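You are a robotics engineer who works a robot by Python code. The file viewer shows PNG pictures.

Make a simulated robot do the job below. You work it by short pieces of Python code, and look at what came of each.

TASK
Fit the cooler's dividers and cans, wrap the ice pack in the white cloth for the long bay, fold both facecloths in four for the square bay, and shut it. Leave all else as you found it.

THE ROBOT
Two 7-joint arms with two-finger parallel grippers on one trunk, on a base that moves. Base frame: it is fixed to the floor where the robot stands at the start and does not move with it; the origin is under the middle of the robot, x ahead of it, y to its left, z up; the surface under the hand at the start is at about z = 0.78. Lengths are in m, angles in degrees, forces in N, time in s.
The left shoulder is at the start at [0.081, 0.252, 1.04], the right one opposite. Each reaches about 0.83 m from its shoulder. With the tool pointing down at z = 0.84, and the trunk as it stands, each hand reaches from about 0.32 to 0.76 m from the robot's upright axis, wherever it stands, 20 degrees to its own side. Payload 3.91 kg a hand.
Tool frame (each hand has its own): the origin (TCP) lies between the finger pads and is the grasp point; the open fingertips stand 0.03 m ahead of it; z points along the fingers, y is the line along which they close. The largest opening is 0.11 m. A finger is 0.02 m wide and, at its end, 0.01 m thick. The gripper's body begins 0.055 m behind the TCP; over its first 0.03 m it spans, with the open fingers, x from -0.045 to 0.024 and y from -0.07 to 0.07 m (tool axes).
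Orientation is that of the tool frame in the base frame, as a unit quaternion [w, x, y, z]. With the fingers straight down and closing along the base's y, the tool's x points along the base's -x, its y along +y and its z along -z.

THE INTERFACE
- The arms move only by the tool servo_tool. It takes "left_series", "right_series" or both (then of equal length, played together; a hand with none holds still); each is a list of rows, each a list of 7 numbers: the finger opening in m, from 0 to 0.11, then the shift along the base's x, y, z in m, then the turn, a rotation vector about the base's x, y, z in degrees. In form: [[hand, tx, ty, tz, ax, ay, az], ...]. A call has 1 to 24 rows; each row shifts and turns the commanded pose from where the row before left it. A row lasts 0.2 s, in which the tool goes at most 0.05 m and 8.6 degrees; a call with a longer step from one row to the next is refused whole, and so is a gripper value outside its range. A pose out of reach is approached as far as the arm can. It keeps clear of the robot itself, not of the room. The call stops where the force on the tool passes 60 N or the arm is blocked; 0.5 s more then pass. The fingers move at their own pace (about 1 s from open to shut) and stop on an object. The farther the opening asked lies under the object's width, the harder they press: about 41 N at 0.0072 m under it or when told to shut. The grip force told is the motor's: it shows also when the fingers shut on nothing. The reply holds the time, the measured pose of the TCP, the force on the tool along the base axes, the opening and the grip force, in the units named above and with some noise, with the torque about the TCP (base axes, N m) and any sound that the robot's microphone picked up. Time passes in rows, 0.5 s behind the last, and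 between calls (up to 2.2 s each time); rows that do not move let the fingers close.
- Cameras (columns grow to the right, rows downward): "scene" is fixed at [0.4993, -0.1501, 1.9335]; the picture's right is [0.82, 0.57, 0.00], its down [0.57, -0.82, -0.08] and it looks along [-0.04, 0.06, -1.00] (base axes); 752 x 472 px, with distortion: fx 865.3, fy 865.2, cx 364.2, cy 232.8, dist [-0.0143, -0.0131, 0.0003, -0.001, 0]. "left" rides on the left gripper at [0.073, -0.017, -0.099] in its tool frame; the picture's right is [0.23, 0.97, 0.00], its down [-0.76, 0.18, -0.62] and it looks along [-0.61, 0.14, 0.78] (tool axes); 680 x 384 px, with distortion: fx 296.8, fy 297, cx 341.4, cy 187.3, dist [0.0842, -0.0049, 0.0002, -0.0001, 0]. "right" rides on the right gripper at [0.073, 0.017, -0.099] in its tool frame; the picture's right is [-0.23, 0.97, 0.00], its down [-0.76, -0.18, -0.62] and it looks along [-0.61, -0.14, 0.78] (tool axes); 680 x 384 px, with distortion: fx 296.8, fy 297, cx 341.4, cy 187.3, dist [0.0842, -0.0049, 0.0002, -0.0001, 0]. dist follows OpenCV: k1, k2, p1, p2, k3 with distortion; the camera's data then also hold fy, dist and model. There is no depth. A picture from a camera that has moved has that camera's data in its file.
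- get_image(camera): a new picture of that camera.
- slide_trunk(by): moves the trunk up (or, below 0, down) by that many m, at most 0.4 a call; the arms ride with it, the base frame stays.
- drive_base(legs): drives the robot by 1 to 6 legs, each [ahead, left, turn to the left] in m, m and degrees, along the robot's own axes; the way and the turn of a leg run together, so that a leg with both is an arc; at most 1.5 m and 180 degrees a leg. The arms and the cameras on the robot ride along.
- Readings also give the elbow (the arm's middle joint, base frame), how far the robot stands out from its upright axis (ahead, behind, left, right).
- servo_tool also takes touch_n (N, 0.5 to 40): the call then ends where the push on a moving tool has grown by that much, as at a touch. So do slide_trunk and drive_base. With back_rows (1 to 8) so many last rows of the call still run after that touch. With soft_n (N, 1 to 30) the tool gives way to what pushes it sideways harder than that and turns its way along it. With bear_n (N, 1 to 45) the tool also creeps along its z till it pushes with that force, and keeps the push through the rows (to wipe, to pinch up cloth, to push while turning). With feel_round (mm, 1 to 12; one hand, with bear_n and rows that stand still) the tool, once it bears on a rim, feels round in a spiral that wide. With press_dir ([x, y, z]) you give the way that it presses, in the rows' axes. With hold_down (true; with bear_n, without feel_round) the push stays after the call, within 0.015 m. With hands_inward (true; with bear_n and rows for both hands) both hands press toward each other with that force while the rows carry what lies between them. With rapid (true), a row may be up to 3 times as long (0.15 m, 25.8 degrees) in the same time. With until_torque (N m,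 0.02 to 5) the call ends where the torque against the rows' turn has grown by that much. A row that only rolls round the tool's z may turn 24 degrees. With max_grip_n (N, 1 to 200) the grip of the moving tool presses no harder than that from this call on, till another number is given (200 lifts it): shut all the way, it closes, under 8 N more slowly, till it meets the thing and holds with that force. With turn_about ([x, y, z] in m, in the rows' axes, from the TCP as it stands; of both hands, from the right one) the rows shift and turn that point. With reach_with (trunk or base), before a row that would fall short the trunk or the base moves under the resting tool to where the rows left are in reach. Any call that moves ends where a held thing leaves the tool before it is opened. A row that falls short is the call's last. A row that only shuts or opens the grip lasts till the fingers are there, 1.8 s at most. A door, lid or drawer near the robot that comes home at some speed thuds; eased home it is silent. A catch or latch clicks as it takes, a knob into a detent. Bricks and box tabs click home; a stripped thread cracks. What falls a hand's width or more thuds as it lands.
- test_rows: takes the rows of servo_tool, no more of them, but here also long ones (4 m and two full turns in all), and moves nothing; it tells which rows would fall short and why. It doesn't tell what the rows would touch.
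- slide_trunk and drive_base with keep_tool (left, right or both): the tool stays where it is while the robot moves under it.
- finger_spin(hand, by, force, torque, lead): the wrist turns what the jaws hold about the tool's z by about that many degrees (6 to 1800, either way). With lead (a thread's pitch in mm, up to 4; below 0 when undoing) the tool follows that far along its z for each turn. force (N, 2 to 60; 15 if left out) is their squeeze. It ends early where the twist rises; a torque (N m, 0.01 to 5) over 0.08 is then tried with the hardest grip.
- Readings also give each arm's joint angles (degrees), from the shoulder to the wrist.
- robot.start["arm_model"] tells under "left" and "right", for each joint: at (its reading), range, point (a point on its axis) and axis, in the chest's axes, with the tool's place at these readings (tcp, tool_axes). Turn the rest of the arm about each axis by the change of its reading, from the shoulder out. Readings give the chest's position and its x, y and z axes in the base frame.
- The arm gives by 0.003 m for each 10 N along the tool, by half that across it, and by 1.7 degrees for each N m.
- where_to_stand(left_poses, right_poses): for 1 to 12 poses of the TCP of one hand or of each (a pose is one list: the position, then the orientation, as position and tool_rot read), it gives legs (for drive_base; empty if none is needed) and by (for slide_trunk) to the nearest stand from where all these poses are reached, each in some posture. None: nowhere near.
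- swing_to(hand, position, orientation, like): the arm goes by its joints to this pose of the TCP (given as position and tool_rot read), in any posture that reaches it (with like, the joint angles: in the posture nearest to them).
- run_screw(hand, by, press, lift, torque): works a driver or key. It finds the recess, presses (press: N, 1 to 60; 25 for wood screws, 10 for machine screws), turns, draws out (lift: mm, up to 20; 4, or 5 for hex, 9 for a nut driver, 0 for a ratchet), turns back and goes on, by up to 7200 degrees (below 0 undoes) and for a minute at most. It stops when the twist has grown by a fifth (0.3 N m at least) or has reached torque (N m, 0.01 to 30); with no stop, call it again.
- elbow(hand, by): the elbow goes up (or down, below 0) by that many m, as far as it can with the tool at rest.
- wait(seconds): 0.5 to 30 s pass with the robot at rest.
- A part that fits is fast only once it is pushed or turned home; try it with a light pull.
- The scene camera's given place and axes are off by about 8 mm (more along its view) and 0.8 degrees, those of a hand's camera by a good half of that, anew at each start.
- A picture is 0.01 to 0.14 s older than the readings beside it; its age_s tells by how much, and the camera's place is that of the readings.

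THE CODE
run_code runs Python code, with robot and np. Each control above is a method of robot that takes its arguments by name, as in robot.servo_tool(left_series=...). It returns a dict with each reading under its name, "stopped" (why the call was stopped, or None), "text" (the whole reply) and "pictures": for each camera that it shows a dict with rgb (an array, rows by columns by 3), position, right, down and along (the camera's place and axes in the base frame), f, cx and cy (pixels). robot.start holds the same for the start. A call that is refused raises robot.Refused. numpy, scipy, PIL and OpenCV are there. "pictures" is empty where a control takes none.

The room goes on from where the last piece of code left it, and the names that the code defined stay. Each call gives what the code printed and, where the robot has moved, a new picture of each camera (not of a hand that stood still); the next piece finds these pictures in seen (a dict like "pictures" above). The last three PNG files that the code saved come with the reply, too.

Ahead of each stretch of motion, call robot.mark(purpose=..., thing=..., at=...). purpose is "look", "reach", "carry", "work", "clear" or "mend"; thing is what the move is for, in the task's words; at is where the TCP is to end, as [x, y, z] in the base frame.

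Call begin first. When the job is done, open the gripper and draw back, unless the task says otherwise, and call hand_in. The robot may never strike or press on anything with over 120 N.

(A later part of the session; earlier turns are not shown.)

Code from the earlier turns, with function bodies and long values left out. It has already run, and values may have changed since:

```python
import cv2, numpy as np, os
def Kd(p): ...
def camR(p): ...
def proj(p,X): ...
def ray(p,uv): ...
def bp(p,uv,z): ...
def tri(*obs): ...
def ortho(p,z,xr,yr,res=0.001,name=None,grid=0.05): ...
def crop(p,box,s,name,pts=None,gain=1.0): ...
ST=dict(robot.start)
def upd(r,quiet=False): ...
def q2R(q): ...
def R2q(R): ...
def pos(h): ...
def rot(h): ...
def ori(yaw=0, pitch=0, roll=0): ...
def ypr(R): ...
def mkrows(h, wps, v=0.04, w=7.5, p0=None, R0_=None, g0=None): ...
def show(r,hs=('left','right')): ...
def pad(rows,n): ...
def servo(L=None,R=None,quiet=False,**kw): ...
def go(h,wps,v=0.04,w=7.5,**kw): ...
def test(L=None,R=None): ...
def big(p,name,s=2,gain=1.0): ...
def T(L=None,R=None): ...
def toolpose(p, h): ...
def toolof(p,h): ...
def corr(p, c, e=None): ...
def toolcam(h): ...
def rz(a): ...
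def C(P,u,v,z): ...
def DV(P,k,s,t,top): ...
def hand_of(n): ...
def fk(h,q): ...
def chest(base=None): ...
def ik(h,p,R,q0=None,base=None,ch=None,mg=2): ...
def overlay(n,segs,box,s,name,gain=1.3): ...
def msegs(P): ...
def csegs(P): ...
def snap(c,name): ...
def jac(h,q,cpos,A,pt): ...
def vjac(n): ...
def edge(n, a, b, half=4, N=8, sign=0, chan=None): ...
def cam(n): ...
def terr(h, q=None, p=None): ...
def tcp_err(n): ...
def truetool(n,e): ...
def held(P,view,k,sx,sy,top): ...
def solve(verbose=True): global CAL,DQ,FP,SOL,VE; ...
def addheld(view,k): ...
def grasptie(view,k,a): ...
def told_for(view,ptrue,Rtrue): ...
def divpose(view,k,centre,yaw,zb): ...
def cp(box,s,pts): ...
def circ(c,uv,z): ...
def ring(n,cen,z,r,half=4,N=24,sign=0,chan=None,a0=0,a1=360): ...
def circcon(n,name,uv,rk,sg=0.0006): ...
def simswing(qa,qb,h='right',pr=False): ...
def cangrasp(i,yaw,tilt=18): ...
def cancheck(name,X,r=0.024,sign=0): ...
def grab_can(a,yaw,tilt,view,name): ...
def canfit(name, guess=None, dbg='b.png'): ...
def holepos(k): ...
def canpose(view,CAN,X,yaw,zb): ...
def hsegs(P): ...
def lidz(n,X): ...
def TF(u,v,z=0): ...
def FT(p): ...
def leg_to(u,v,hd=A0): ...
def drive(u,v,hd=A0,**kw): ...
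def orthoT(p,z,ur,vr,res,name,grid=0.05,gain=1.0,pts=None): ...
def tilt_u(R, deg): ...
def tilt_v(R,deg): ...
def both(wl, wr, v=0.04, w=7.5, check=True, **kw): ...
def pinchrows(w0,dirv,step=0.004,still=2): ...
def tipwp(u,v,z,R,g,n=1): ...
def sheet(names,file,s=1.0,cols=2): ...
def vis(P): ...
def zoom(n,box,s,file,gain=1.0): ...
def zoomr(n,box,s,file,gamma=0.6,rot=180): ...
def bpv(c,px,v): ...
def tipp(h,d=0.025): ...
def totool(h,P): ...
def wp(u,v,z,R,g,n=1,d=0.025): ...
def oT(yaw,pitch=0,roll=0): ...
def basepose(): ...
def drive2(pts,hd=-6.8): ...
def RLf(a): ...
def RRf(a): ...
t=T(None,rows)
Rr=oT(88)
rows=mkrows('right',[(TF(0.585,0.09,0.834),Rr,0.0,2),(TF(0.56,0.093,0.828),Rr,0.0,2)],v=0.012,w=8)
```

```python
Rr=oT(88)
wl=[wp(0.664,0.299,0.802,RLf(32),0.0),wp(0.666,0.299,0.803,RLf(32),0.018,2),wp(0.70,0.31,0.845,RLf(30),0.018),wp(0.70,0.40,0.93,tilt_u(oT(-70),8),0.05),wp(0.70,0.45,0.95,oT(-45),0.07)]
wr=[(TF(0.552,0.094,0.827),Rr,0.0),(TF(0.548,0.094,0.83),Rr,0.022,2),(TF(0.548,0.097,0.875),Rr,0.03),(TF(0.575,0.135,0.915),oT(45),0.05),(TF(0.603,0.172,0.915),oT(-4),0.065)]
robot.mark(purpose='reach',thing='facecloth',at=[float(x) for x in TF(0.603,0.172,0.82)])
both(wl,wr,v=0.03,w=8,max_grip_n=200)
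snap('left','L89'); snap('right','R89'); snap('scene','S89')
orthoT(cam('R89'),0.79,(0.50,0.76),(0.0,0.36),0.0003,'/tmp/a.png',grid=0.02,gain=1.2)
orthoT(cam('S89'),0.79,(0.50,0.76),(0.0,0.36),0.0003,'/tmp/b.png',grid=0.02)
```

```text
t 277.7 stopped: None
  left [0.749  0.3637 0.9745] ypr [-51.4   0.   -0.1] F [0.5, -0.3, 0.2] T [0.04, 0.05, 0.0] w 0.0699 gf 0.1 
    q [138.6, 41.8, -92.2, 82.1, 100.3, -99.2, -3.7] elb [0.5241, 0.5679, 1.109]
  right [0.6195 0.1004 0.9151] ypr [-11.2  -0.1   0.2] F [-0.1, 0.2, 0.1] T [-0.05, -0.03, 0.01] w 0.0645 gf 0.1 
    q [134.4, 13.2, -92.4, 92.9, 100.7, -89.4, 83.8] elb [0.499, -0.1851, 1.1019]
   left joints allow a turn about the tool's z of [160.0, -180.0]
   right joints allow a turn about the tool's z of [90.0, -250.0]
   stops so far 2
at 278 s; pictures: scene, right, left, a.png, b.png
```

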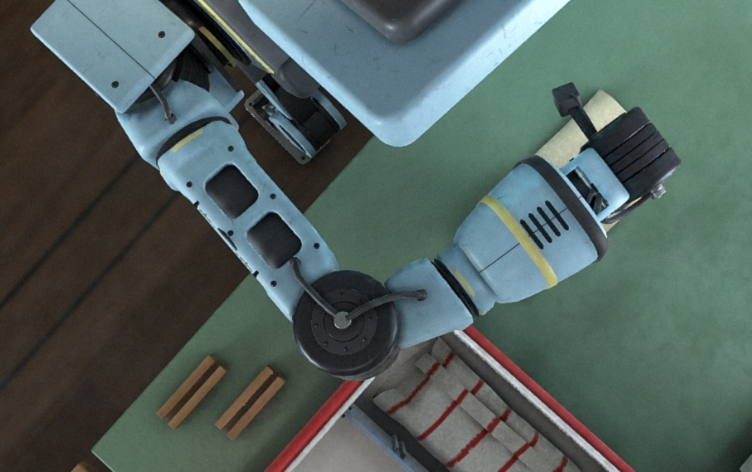

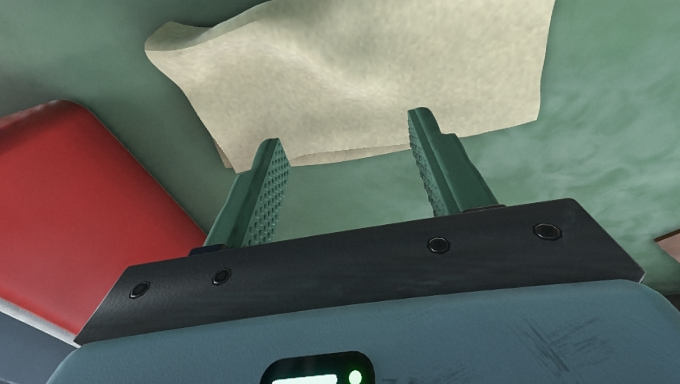

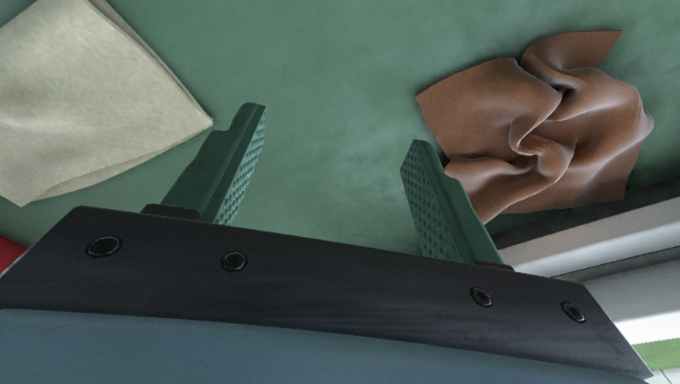

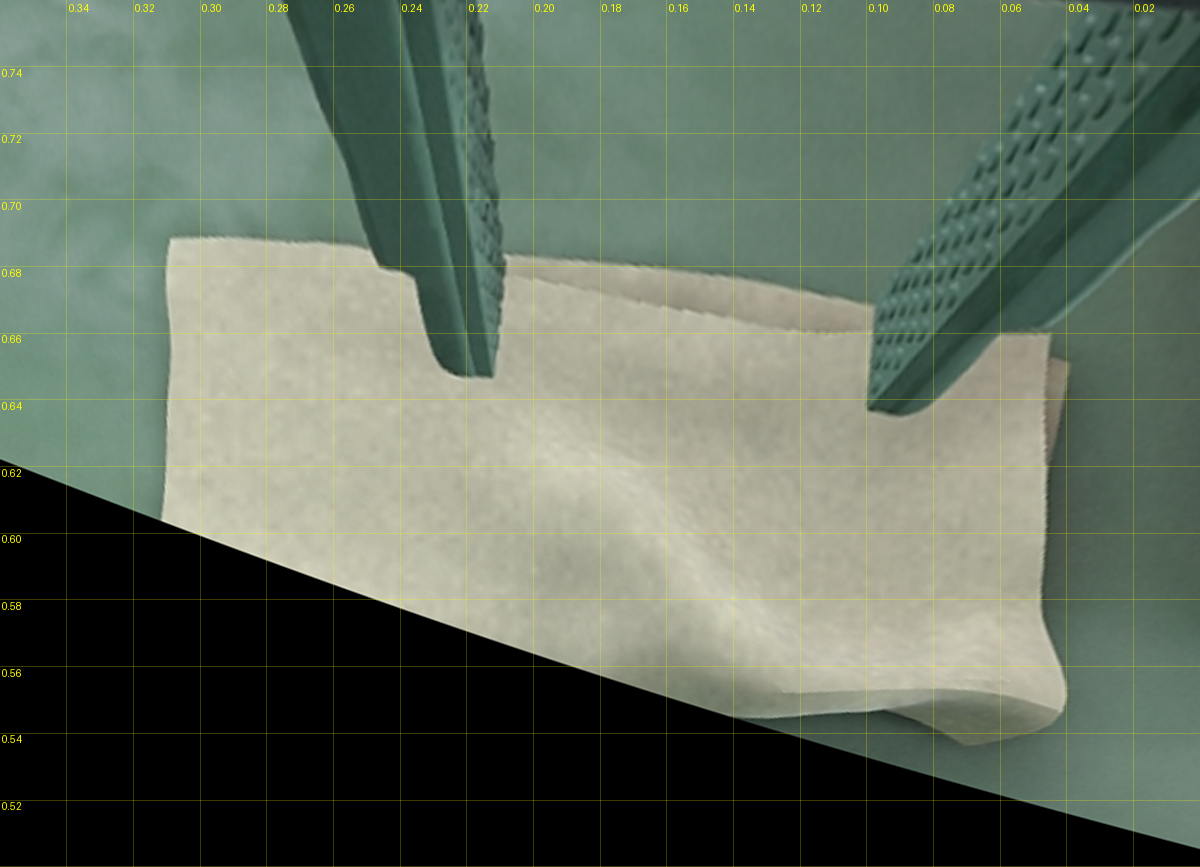

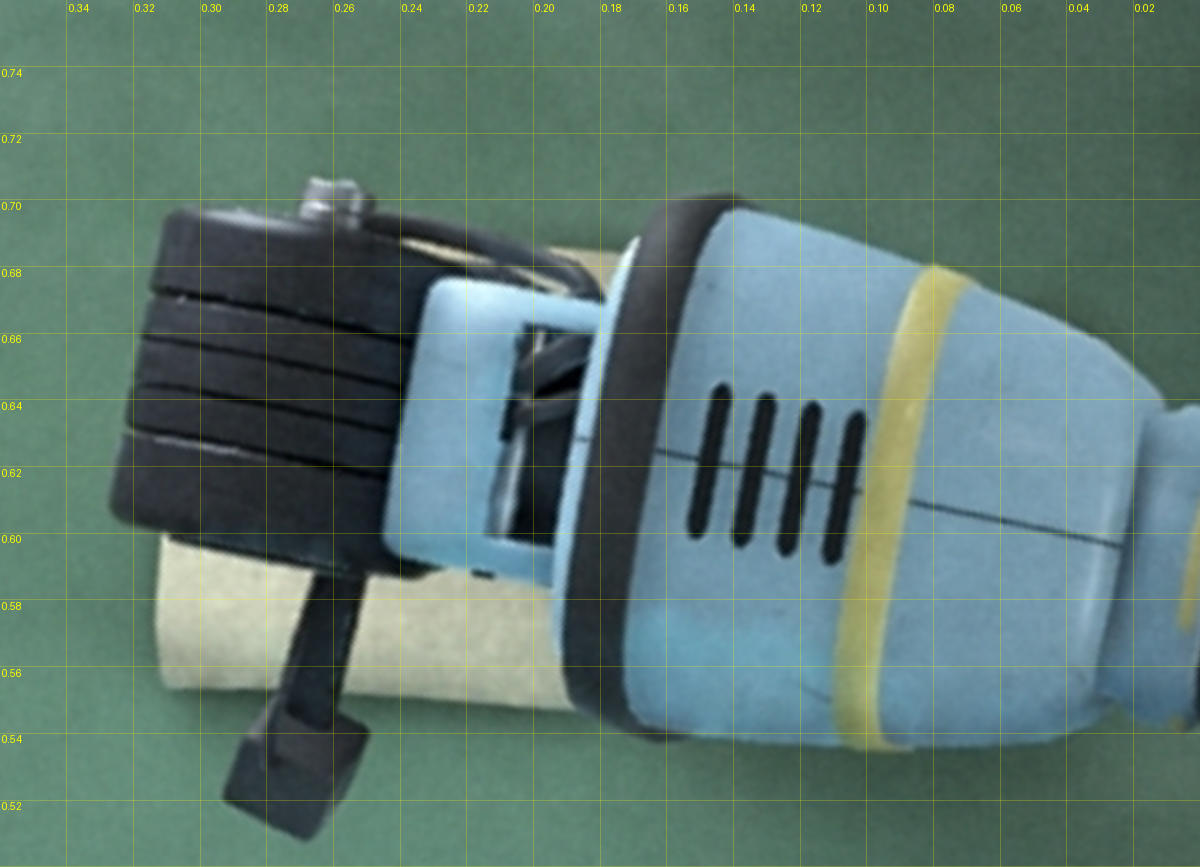

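```python
Rr=oT(-4)
servo(None,mkrows('right',[(TF(0.601,0.181,0.8195),Rr,0.06,4)],v=0.03,w=8),quiet=True)
rows=[[0.06,0,0,0,0,0,0]]*2+[[w,0,0,0,0,0,0] for w in (0.053,0.046,0.039,0.032,0.025,0.018,0.0,0.0)]
robot.mark(purpose='work',thing='facecloth',at=[float(x) for x in TF(0.601,0.181,0.85)])
servo(None,rows,bear_n=8)
snap('right','R90'); snap('left','L90')
servo(None,mkrows('right',[(pos('right')+np.array([0,0,0.035]),Rr,0.0,2)],v=0.02,w=8))
snap('right','R91'); snap('left','L91'); snap('scene','S91')
sheet(['R90','R91','L90','L91'],'/tmp/a.png',1.3)
```

```text
t 283.5 stopped: None
  right [0.6188 0.1068 0.8163] ypr [-10.9   0.3   0.4] F [-0.3, -1.5, 8.9] T [-0.03, -0.05, 0.02] w 0.0099 gf 38.2 
    q [126.1, 12.0, -98.7, 93.5, 91.7, -81.3, 85.2] elb [0.5069, -0.179, 1.0499]
   left_mean force [0.24, 0.11, 0.04]
   right_mean force [-0.26, -0.48, 7.22]
   right joints allow a turn about the tool's z of [90.0, -250.0]
   stops so far 2
t 285.1 stopped: None
  right [0.618  0.1079 0.8463] ypr [-10.4  -0.3  -0.4] F [0.1, -0.1, 0.0] T [-0.01, 0.0, 0.0] w 0.0081 gf 31.1 
    q [128.3, 11.8, -96.2, 93.2, 94.7, -84.9, 84.5] elb [0.5062, -0.1771, 1.0639]
   right joints allow a turn about the tool's z of [90.0, -250.0]
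   stops so far 2
at 285 s; pictures: scene, right, a.png
```

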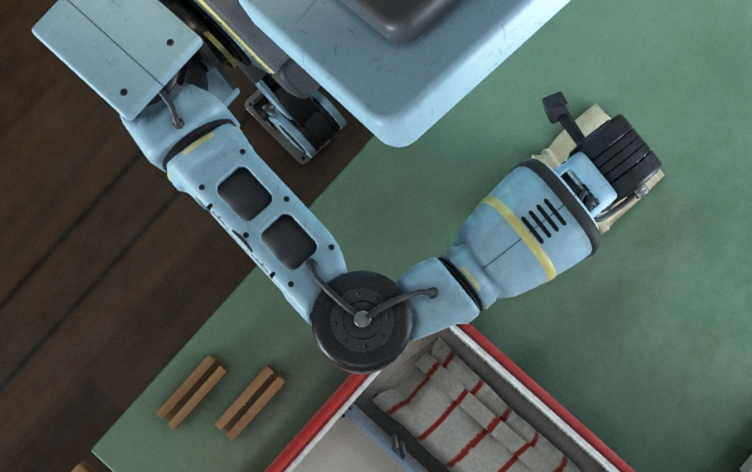

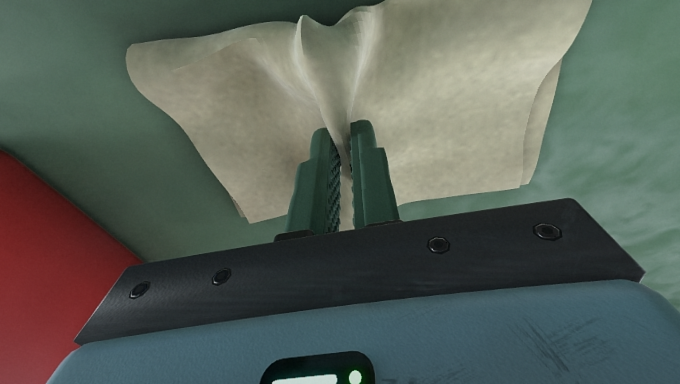

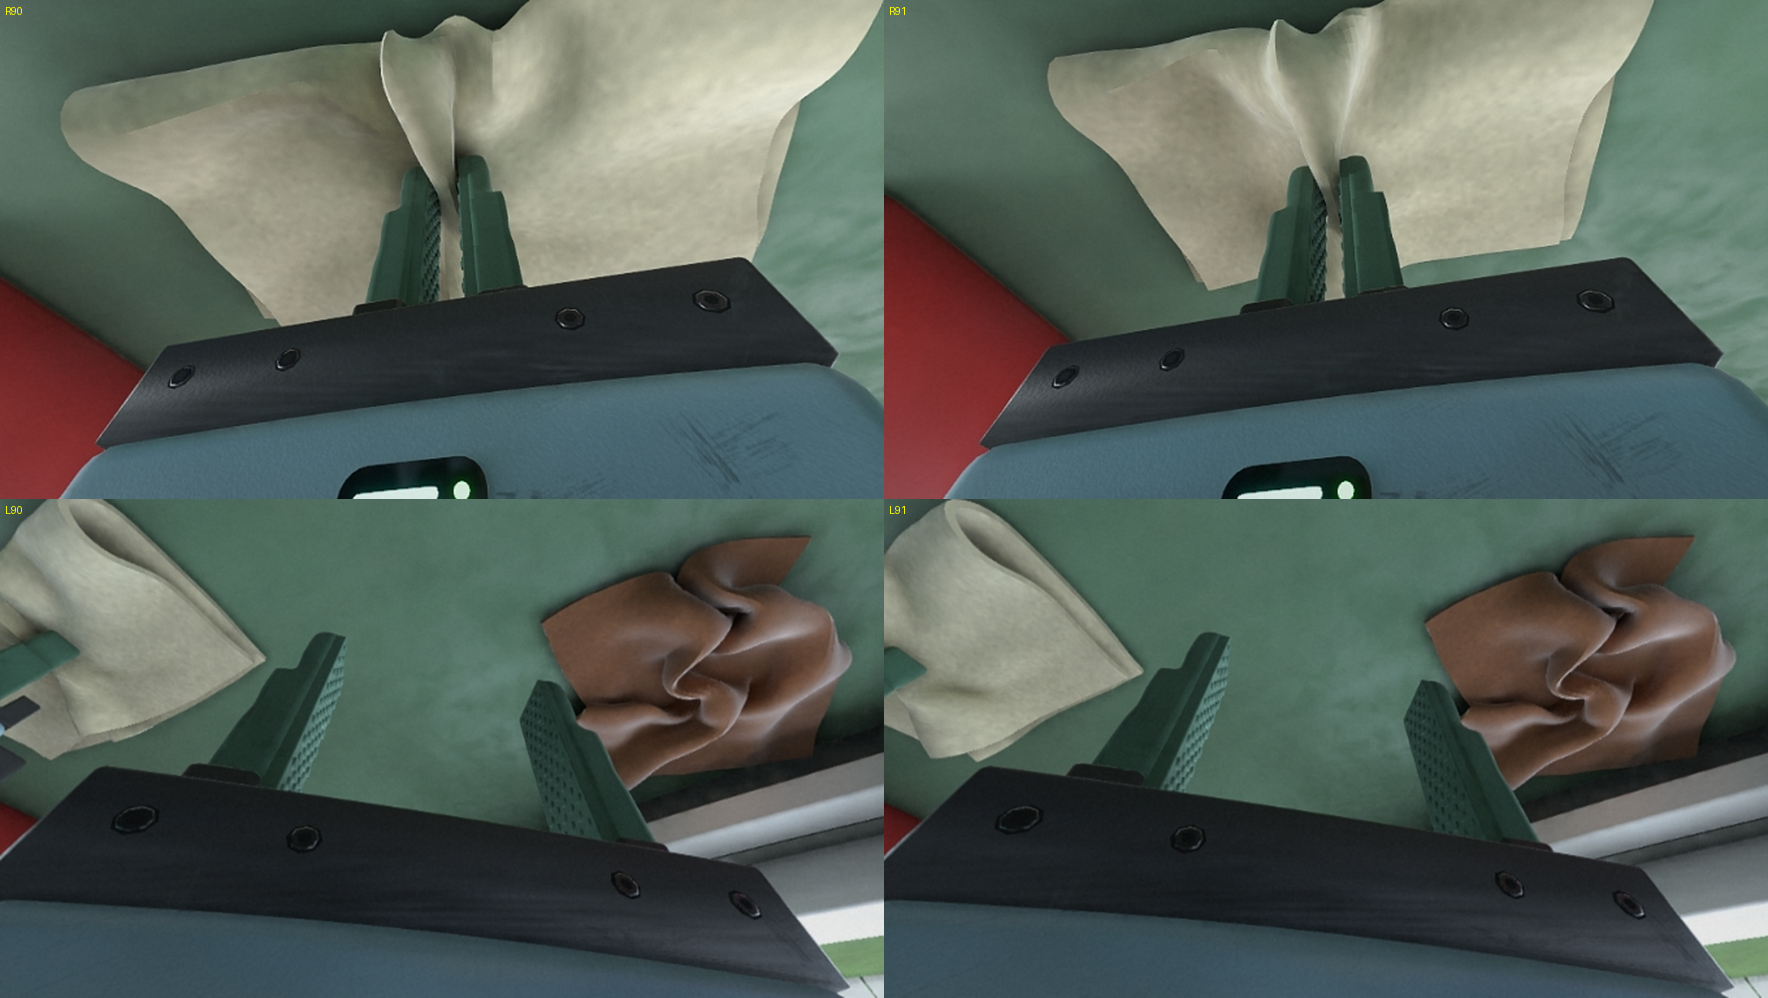

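```python
Rr=oT(-4)
robot.mark(purpose='carry',thing='facecloth',at=[float(x) for x in TF(0.68,-0.315,0.845)])
servo(None,mkrows('right',[(TF(0.601,0.181,0.93),Rr,0.0),(TF(0.61,0.17,1.0),Rr,0.0)],v=0.022,w=8))
snap('right','R92'); snap('left','L92'); snap('scene','S92')
zoom('R92',(180,0,520,240),4.5,'/tmp/a.png',1.3)
```

```text
t 287.2 stopped: None
  right [0.6261 0.0963 1.0004] ypr [-11.    0.1   0.1] F [0.1, -0.1, -0.2] T [-0.02, 0.0, -0.01] w 0.0081 gf 31.3 
    q [141.4, 12.2, -87.2, 86.6, 107.0, -97.3, 80.1] elb [0.4911, -0.1769, 1.1422]
   right joints allow a turn about the tool's z of [110.0, -250.0]
   stops so far 2
at 288 s; pictures: scene, right, a.png
```

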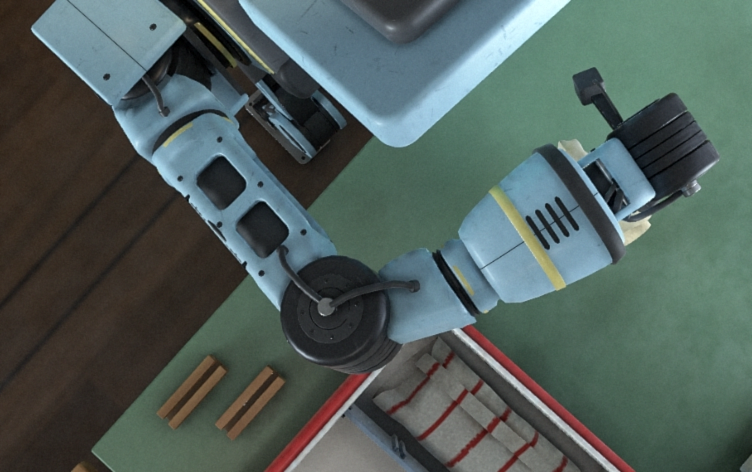

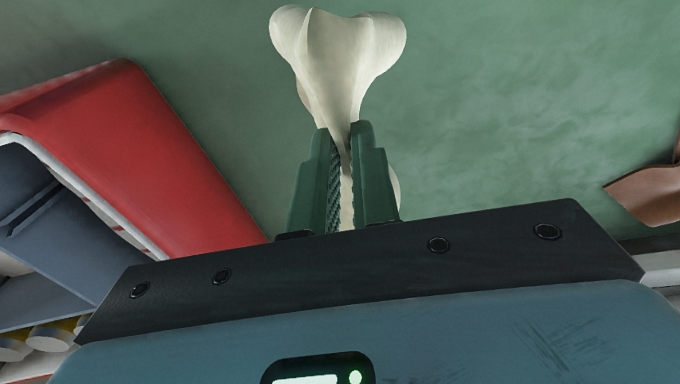

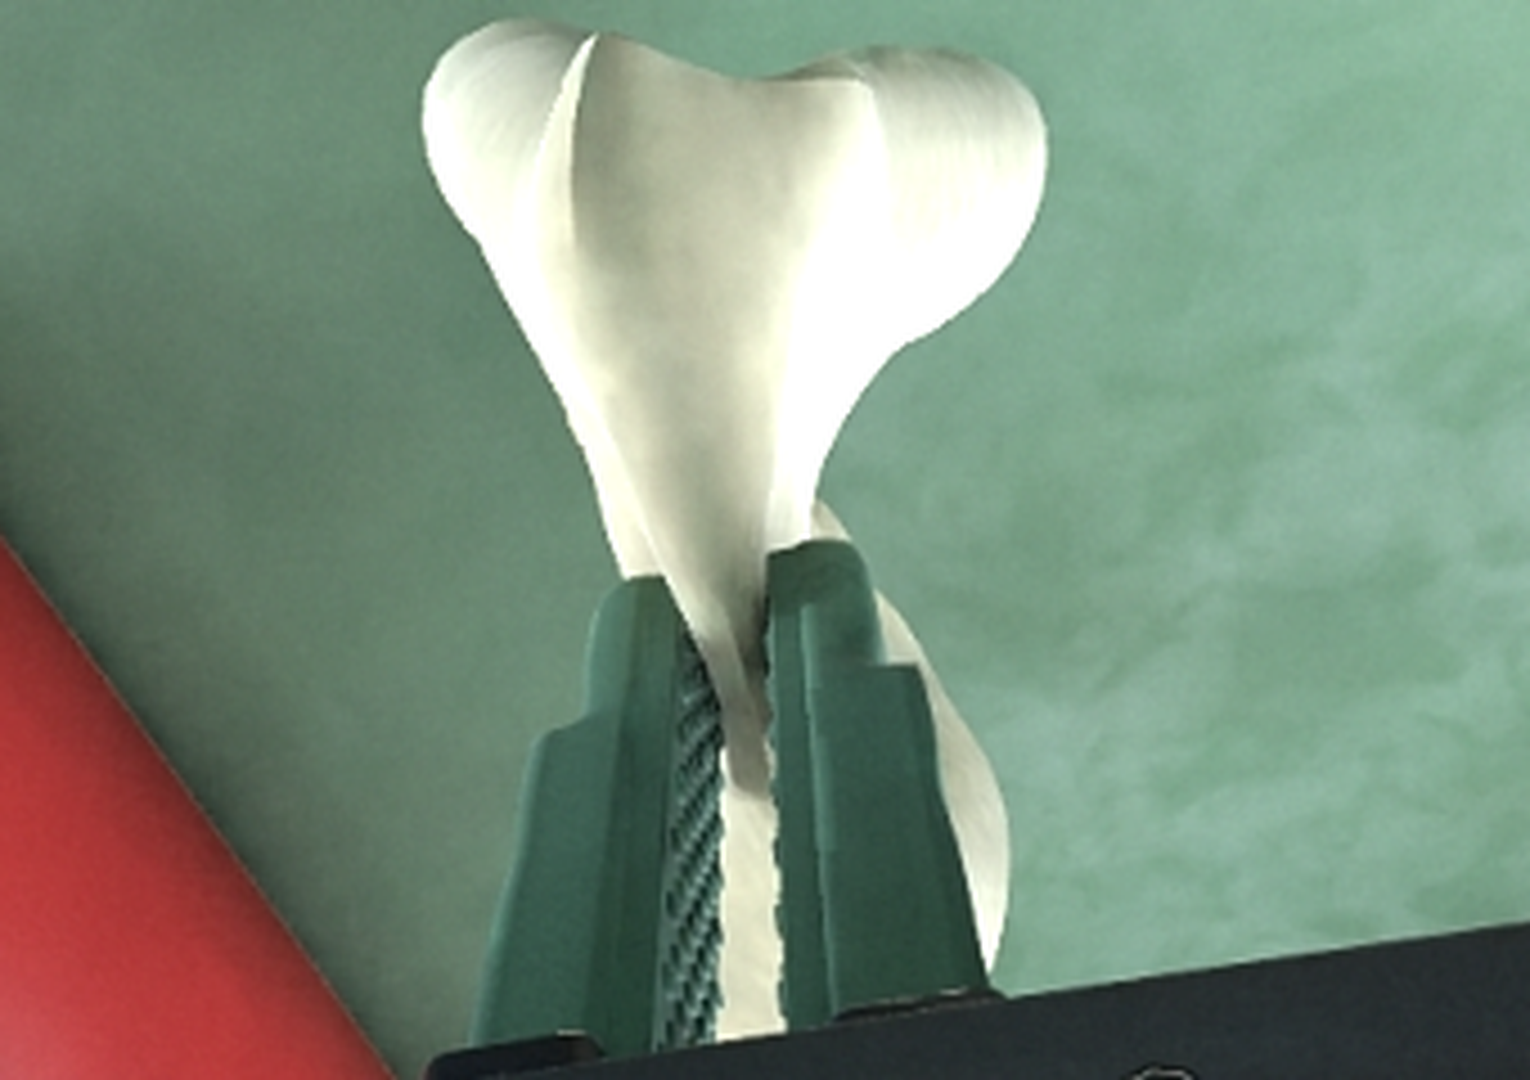

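```python
Rr=oT(-1)
W=[(TF(0.635,0.08,1.085),oT(-2,4),0.0),(TF(0.665,-0.06,1.095),oT(-1,6),0.0),(TF(0.68,-0.15,1.07),oT(-1,3),0.0),(TF(0.684,-0.214,1.025),Rr,0.0)]
W2=[(TF(0.684,-0.27,0.985),Rr,0.0),(TF(0.684,-0.31,0.94),Rr,0.0),(TF(0.684,-0.337,0.895),Rr,0.0),(TF(0.684,-0.358,0.856),Rr,0.0)]
q=ST['right_joint angles']
for x in W+W2:
    r=ik('right',x[0],x[1],q,ST['robot x, y, heading']); q=r[0]; print(r)
rows=mkrows('right',W,v=0.035,w=8)
rows2=mkrows('right',W2,v=0.02,w=8,p0=W[-1][0],R0_=W[-1][1],g0=0.0)
rows+=rows2
print(len(rows)); t=T(None,rows[:24]); print(t)
```

```text
(array([ 148.1,   22.3,  -83.7,   84.7,  108.1, -105.4,   67.8]), 0.0, 0.0, array([ 0.458, -0.232,  1.175]))
(array([ 148.3,   38.2,  -84.3,   84.5,  103.5, -108.4,   50.1]), 0.0, 0.0, array([ 0.412, -0.31 ,  1.159]))
(array([ 146.1,   45.8,  -86.3,   79.5,  100.6, -109.7,   36.9]), 0.0, 0.0, array([ 0.388, -0.343,  1.138]))
(array([ 142.4,   51.4,  -88.6,   76.7,   98. , -108.3,   27.7]), 0.0, 0.0, array([ 0.371, -0.365,  1.115]))
(array([ 139.2,   56.5,  -90.3,   74.9,   95.1, -104.5,   19.9]), 0.0, 0.0, array([ 0.351, -0.382,  1.095]))
(array([135.2,  59.8, -91.9,  72.7,  93.2, -99.6,  14.1]), 0.0, 0.0, array([ 0.338, -0.392,  1.077]))
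(array([130.9,  61.4, -93.2,  70.5,  92.2, -94.2,   9.9]), 0.0, 0.0, array([ 0.332, -0.397,  1.061]))
(array([127. ,  62. , -94.2,  67.4,  91.9, -89.5,   6.3]), 0.0, 0.0, array([ 0.33 , -0.398,  1.048]))
29
every row is in reach
at 290 s; pictures: scene
```

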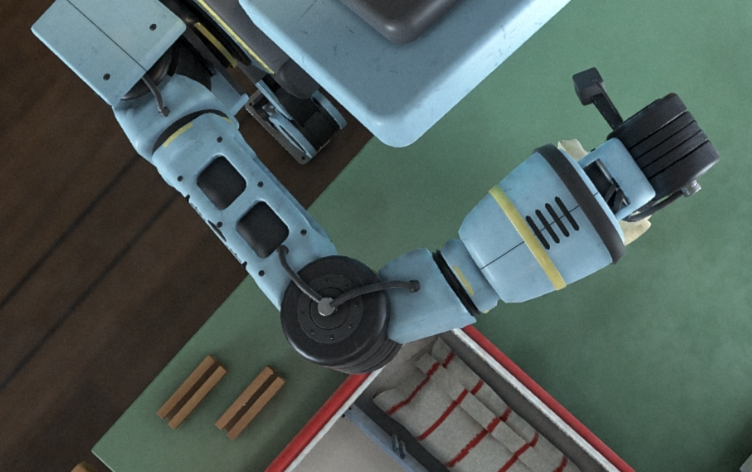

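```python
rows=mkrows('right',W,v=0.035,w=8)+mkrows('right',W2[:2],v=0.022,w=8,p0=W[-1][0],R0_=W[-1][1],g0=0.0)
print(len(rows))
servo(None,rows)
snap('right','R93'); snap('scene','S93')
print(FT(pos('right')))
zoom('R93',(140,0,600,240),3.5,'/tmp/a.png',1.4)
```

```text
22
t 294.4 stopped: None
  right [ 0.6423 -0.3887  0.9399] ypr [-7.9 -0.1 -0.2] F [-0.2, 0.2, -0.3] T [-0.02, -0.03, -0.07] w 0.0081 gf 31.3 
    q [133.5, 59.7, -89.1, 72.8, 91.8, -100.6, 14.3] elb [0.3388, -0.392, 1.073]
   right joints allow a turn about the tool's z of [150.0, -180.0]
   stops so far 2
[ 0.68380537 -0.30991482  0.9399    ]
at 295 s; pictures: scene, right, a.png
```

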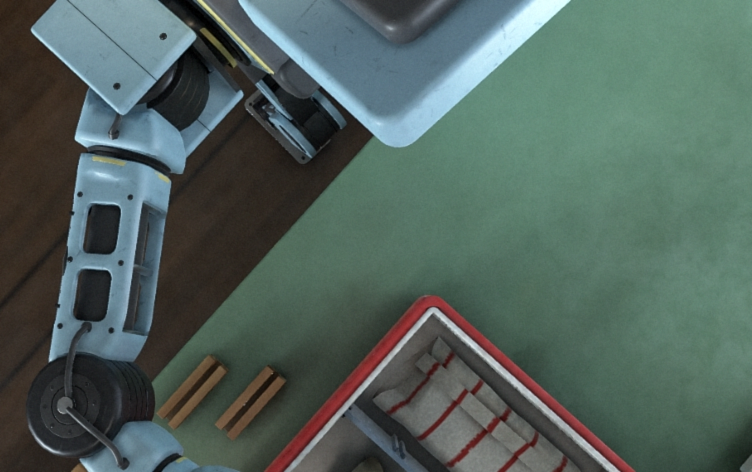

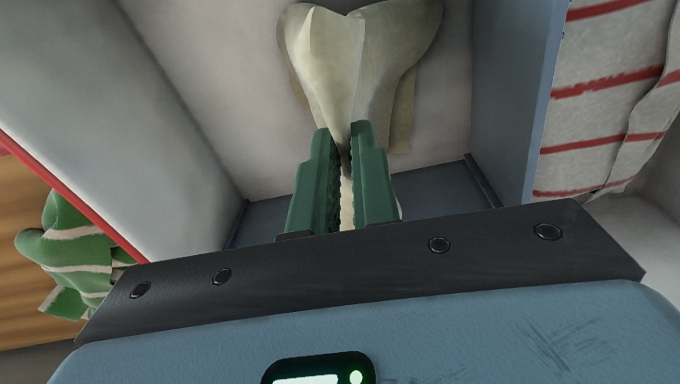

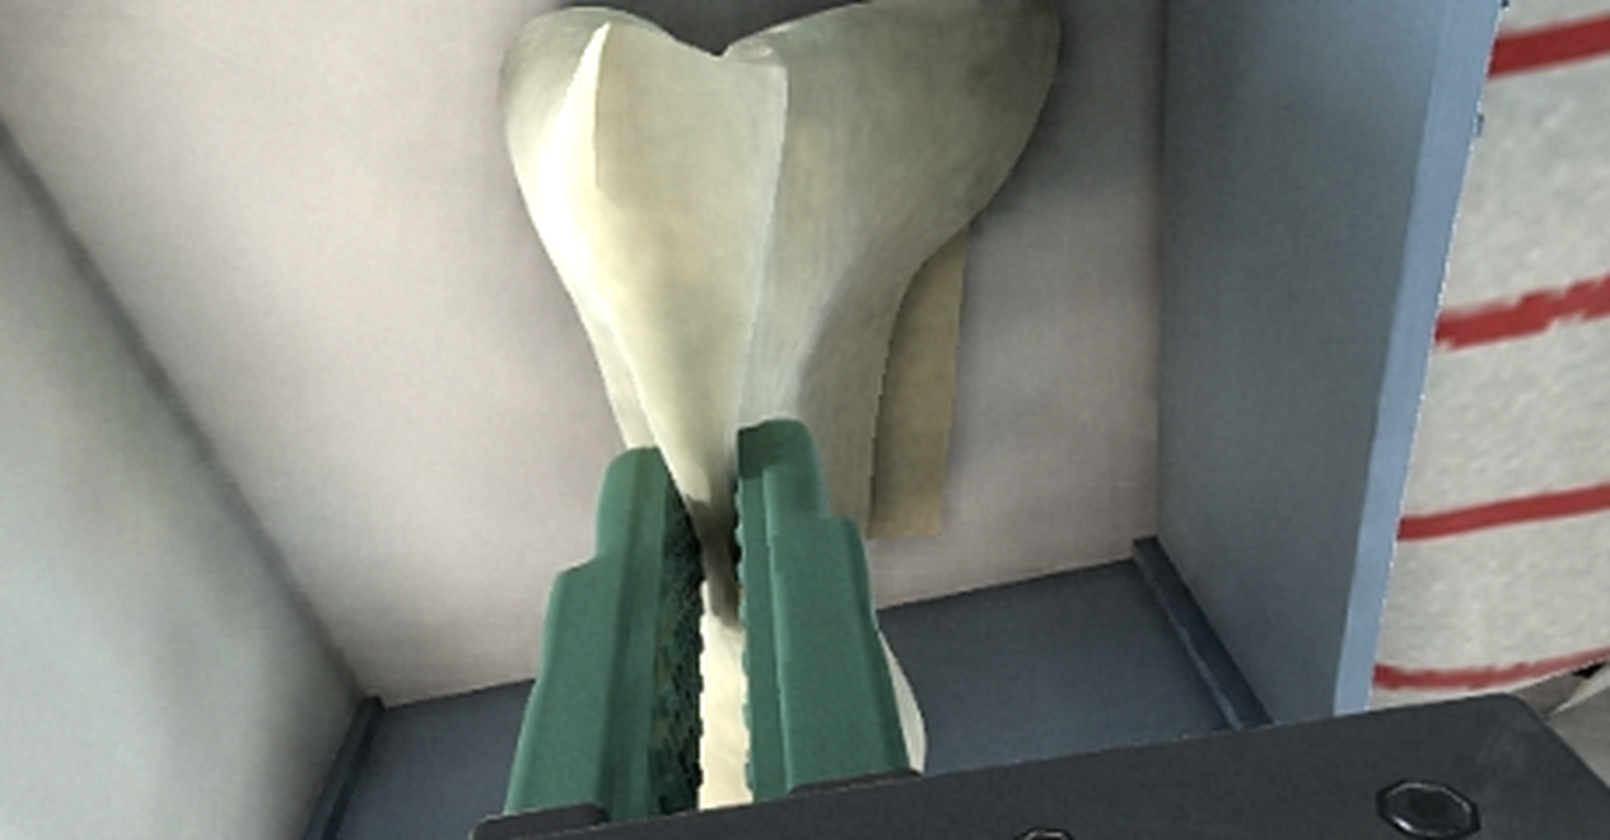

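```python
c=cam('R93')
for nm,px in [('lead tube',(284,18)),('trail tube',(441,10)),('trail far corner',(409,153)),('lead edge',(318,126))]:
    print(nm,FT(bp(c,px,0.802)).round(3))
def wpt(u,v,z,lean,g,n=1): return wp(u,v,z,tilt_v(oT(-1),lean),g,n,d=0.03)
W=[wpt(0.684,-0.355,0.905,5,0.0),wpt(0.684,-0.385,0.88,11,0.0)]
rows=mkrows('right',W,v=0.018,w=5); t=T(None,rows); print(t)
if 'every' in t:
    servo(None,rows)
    snap('right','R94')
    zoom('R94',(140,0,600,240),3.5,'/tmp/a.png',1.4)
```

```text
lead tube [ 0.636 -0.346  0.802]
trail tube [ 0.659 -0.239  0.802]
trail far corner [ 0.77  -0.272  0.802]
lead edge [ 0.721 -0.348  0.802]
every row is in reach
t 297.1 stopped: None
  right [ 0.6337 -0.4577  0.9093] ypr [ -7.6   0.1 -10.7] F [0.3, -0.1, 0.0] T [0.14, 0.0, -0.02] w 0.0081 gf 30.6 
    q [132.0, 61.4, -93.4, 69.1, 81.6, -96.6, 7.3] elb [0.331, -0.3969, 1.066]
   right joints allow a turn about the tool's z of [160.0, -180.0]
   stops so far 2
at 297 s; pictures: scene, right, a.png
```

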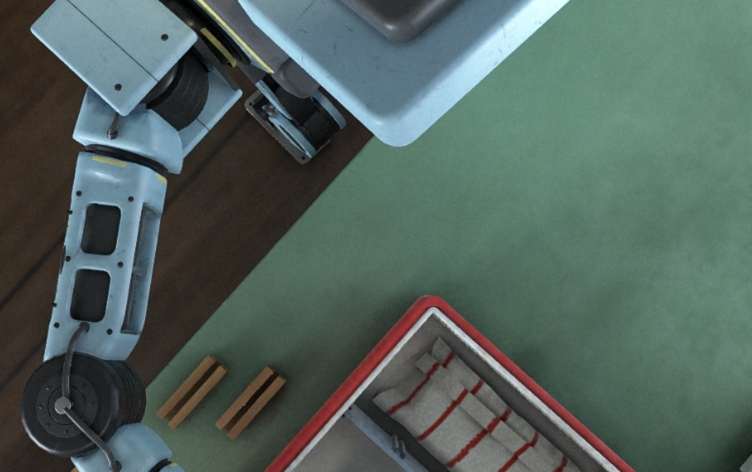

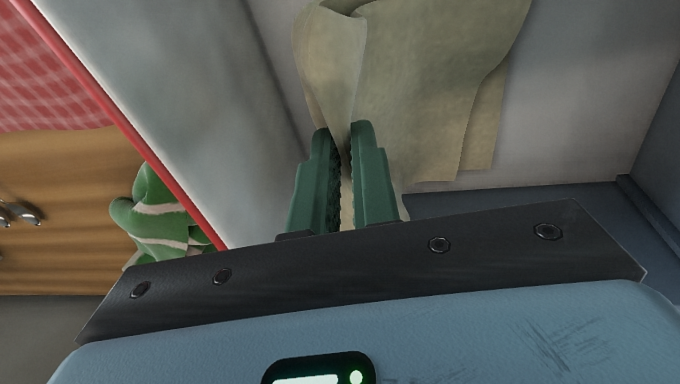

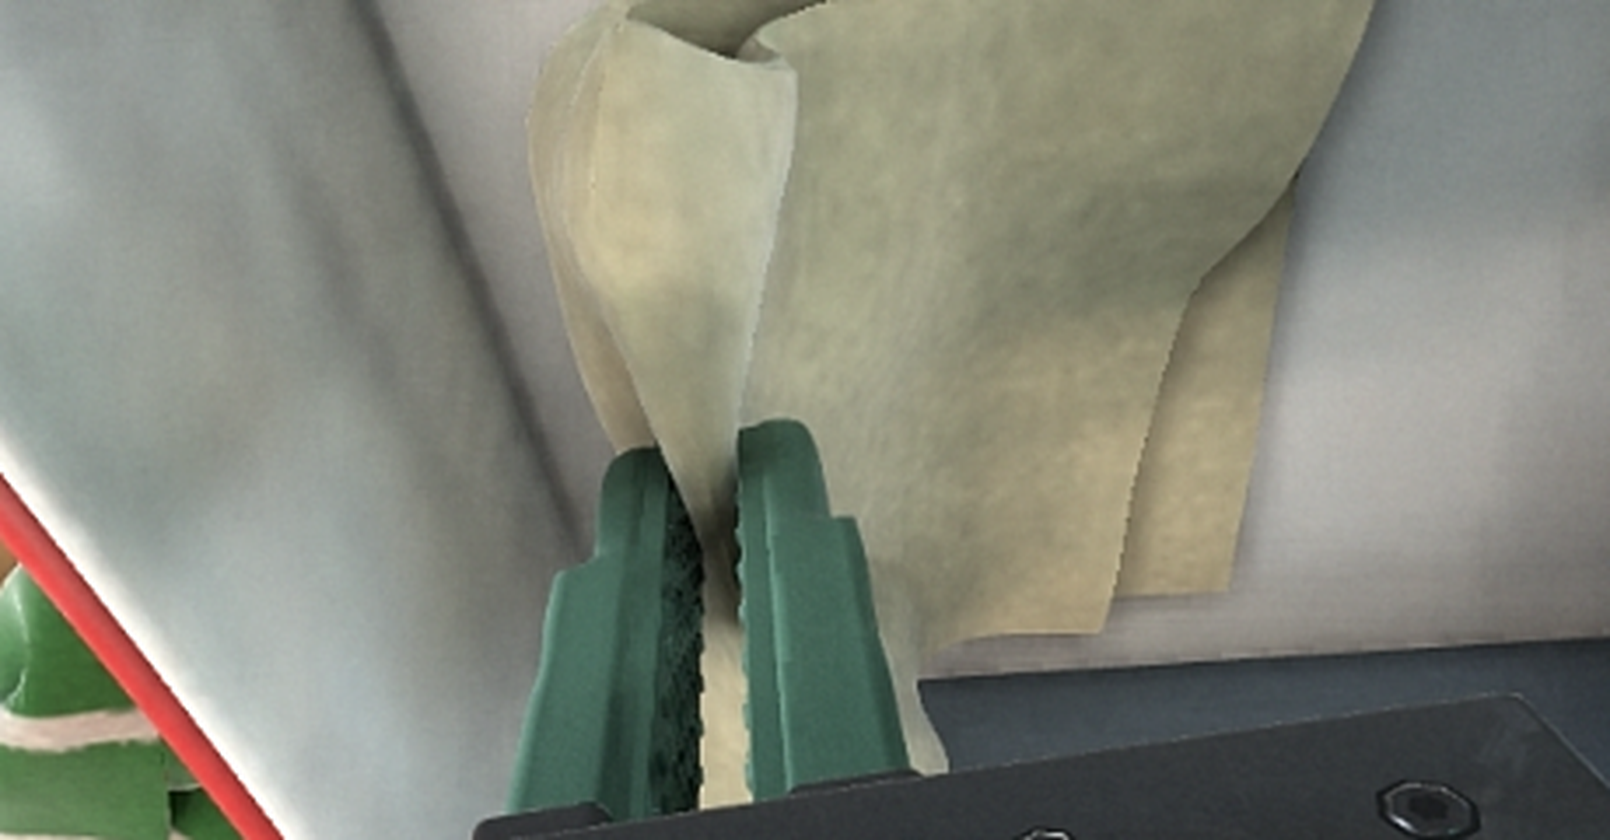

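```python
W=[wpt(0.682,-0.406,0.852,17,0.0),wpt(0.681,-0.412,0.826,20,0.0)]
rows=mkrows('right',W,v=0.015,w=5); t=T(None,rows); print(t)
if 'every' in t:
    servo(None,rows,touch_n=6)
    snap('right','R95')
    W=[wpt(0.681,-0.414,0.828,20,0.024,2),wpt(0.681,-0.405,0.875,18,0.024),wpt(0.675,-0.36,0.96,5,0.05)]
    robot.mark(purpose='clear',thing='facecloth',at=[float(x) for x in W[-1][0]])
    servo(None,mkrows('right',W,v=0.025,w=6))
    snap('right','R96')
    zoom('R95',(140,0,600,240),3.5,'/tmp/a.png',1.4)
    zoom('R96',(140,0,600,240),3.5,'/tmp/b.png',1.4)
    orthoT(cam('R96'),0.81,(0.56,0.82),(-0.48,-0.19),0.0003,'/tmp/c.png',grid=0.02,gain=1.3)
```

```text
every row is in reach
t 300.2 stopped: None
  right [ 0.6293 -0.4793  0.8543] ypr [ -7.6   0.3 -19.9] F [0.0, -0.3, 1.3] T [0.12, 0.0, 0.0] w 0.0081 gf 30.8 
    q [128.3, 62.1, -99.1, 71.8, 74.1, -89.5, 11.0] elb [0.3292, -0.399, 1.052]
   right joints allow a turn about the tool's z of [160.0, -180.0]
   stops so far 2
t 302.4 stopped: None
  right [ 0.6278 -0.4343  0.9905] ypr [-7.8  0.3 -5.4] F [0.3, -0.2, -0.3] T [0.01, 0.02, 0.01] w 0.0501 gf 0.0 
    q [141.0, 59.8, -91.9, 67.4, 87.5, -106.1, 7.3] elb [0.3329, -0.3919, 1.0961]
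   right joints allow a turn about the tool's z of [160.0, -180.0]
   stops so far 2
at 302 s; pictures: scene, right, a.png, b.png, c.png
```

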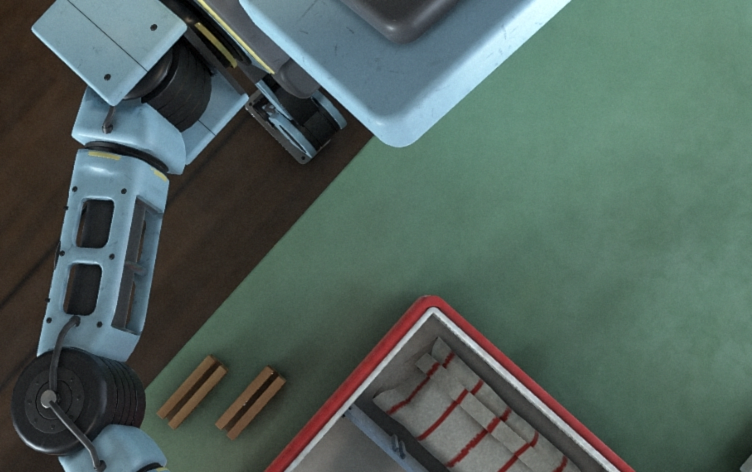

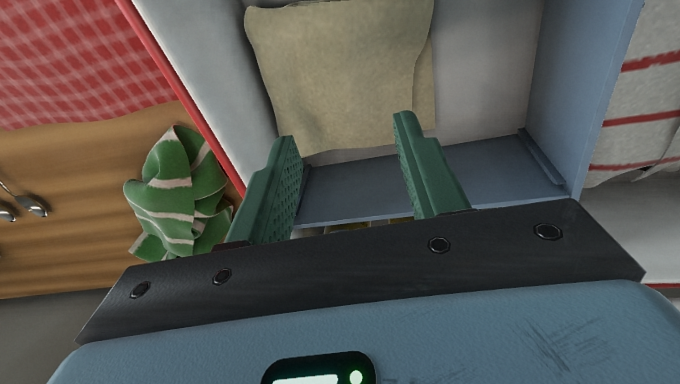

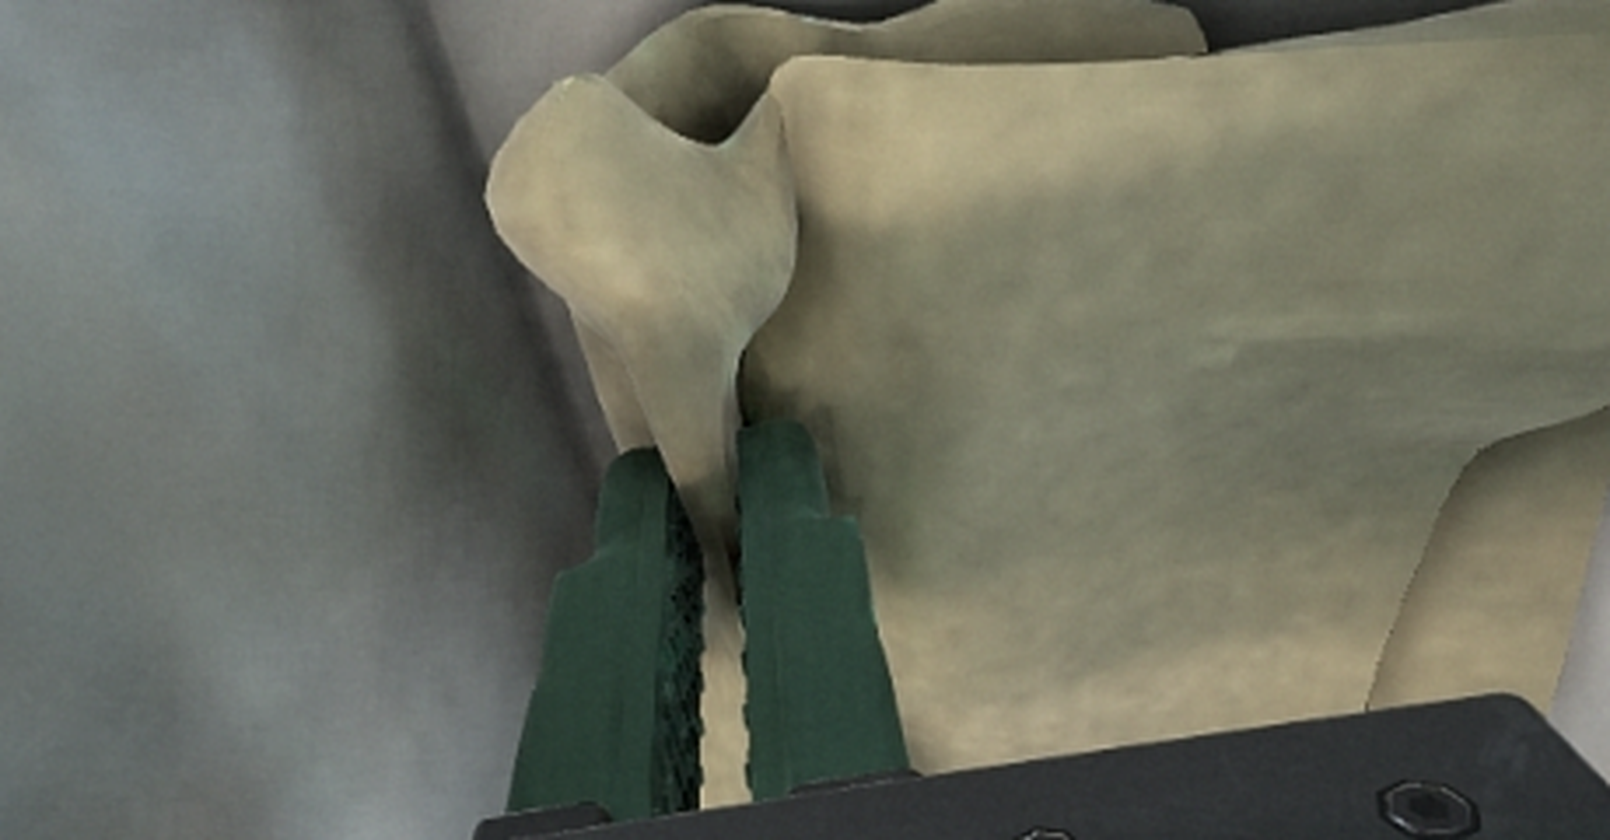

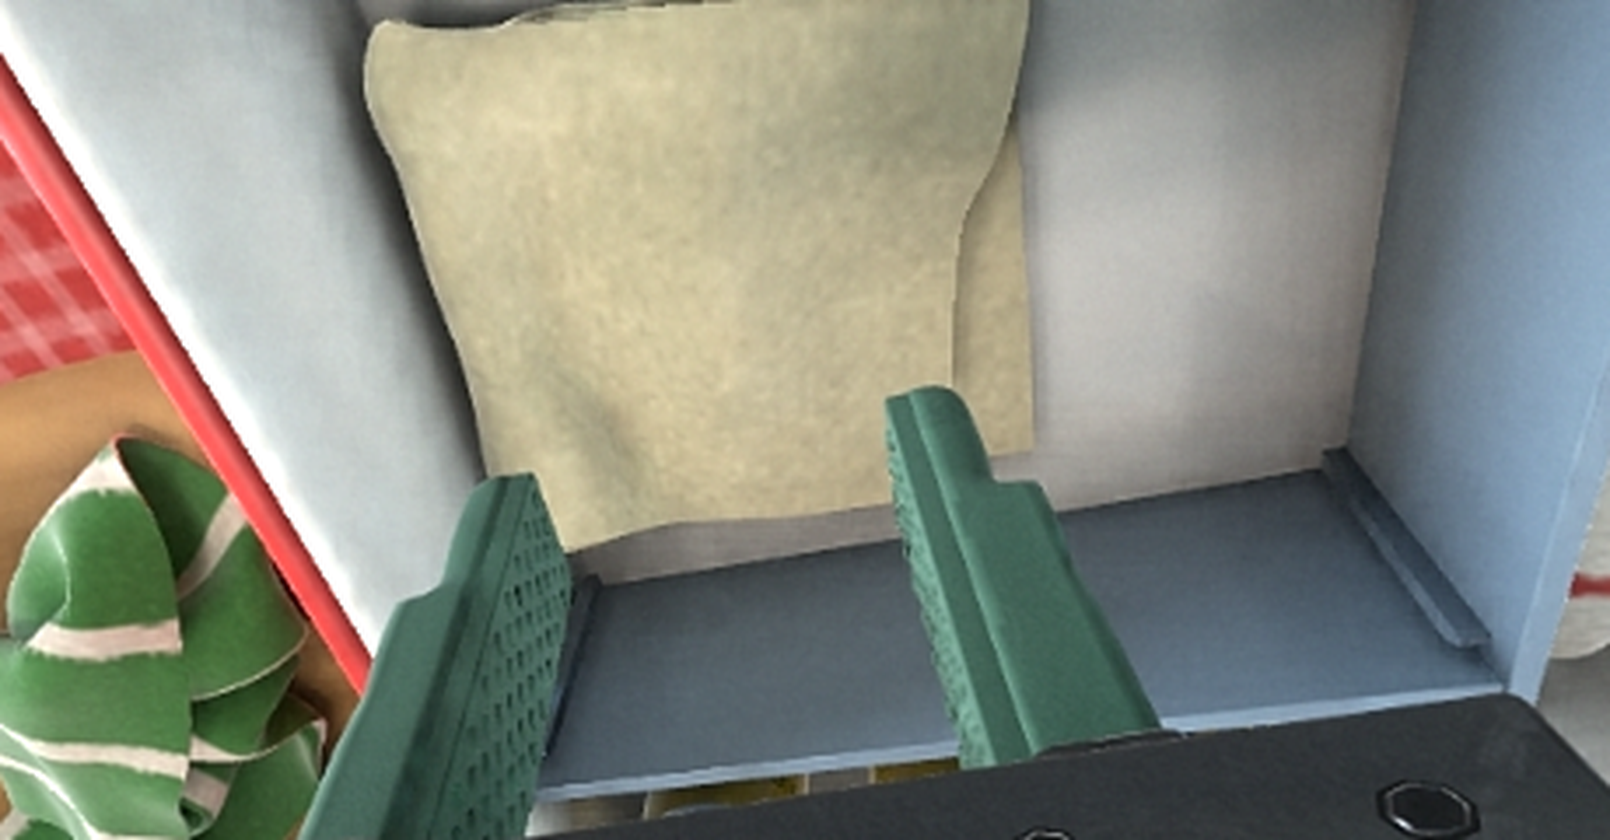

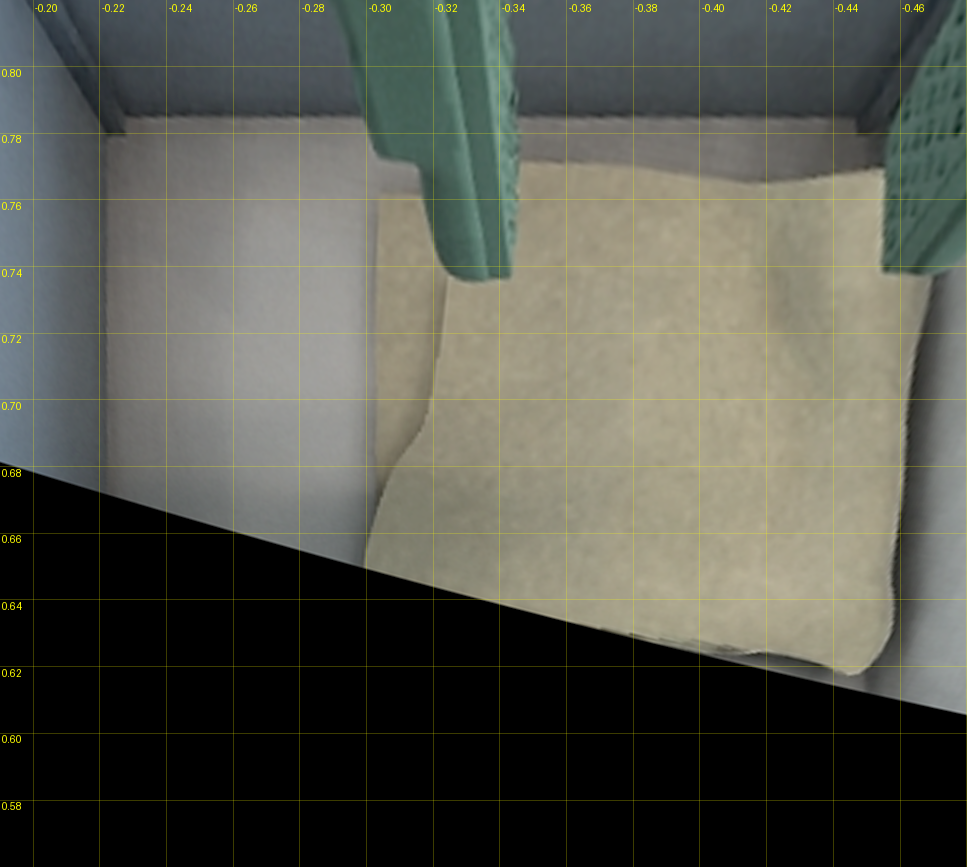

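```python
orthoT(cam('L91'),0.784,(0.72,1.06),(0.40,0.74),0.0003,'/tmp/a.png',grid=0.02,gain=1.4)
zoom('L91',(400,10,670,240),6,'/tmp/b.png',1.6)
print(ST['left_joint angles'],ST['trunk travel left (down, up)'])
for yaw,pit,u,v in [(0,10,0.815,0.515),(38,12,0.80,0.515),(-15,15,0.84,0.64)]:
    print(ik('left',TF(u,v,0.815),oT(yaw,pit),ST['left_joint angles'],ST['robot x, y, heading']))
```

```text
[138.9, 41.9, -92.0, 82.2, 100.3, -99.3, -3.8] [-0.301, 0.214]
(array([122.9,  34.7, -96.5,  54.9,  90. , -74.7,  20.7]), 0.0, 0.0, array([0.551, 0.53 , 1.032]))
(array([123.8,  35.8, -97.9,  62. ,  82.8, -78. ,  65.8]), 0.0, 0.0, array([0.549, 0.536, 1.036]))
(array([120. ,  30. , -91.6,  19.4,  98.9, -72.5, -26.8]), 0.0, 0.0, array([0.56 , 0.505, 1.019]))
at 302 s; pictures: a.png, b.png
```

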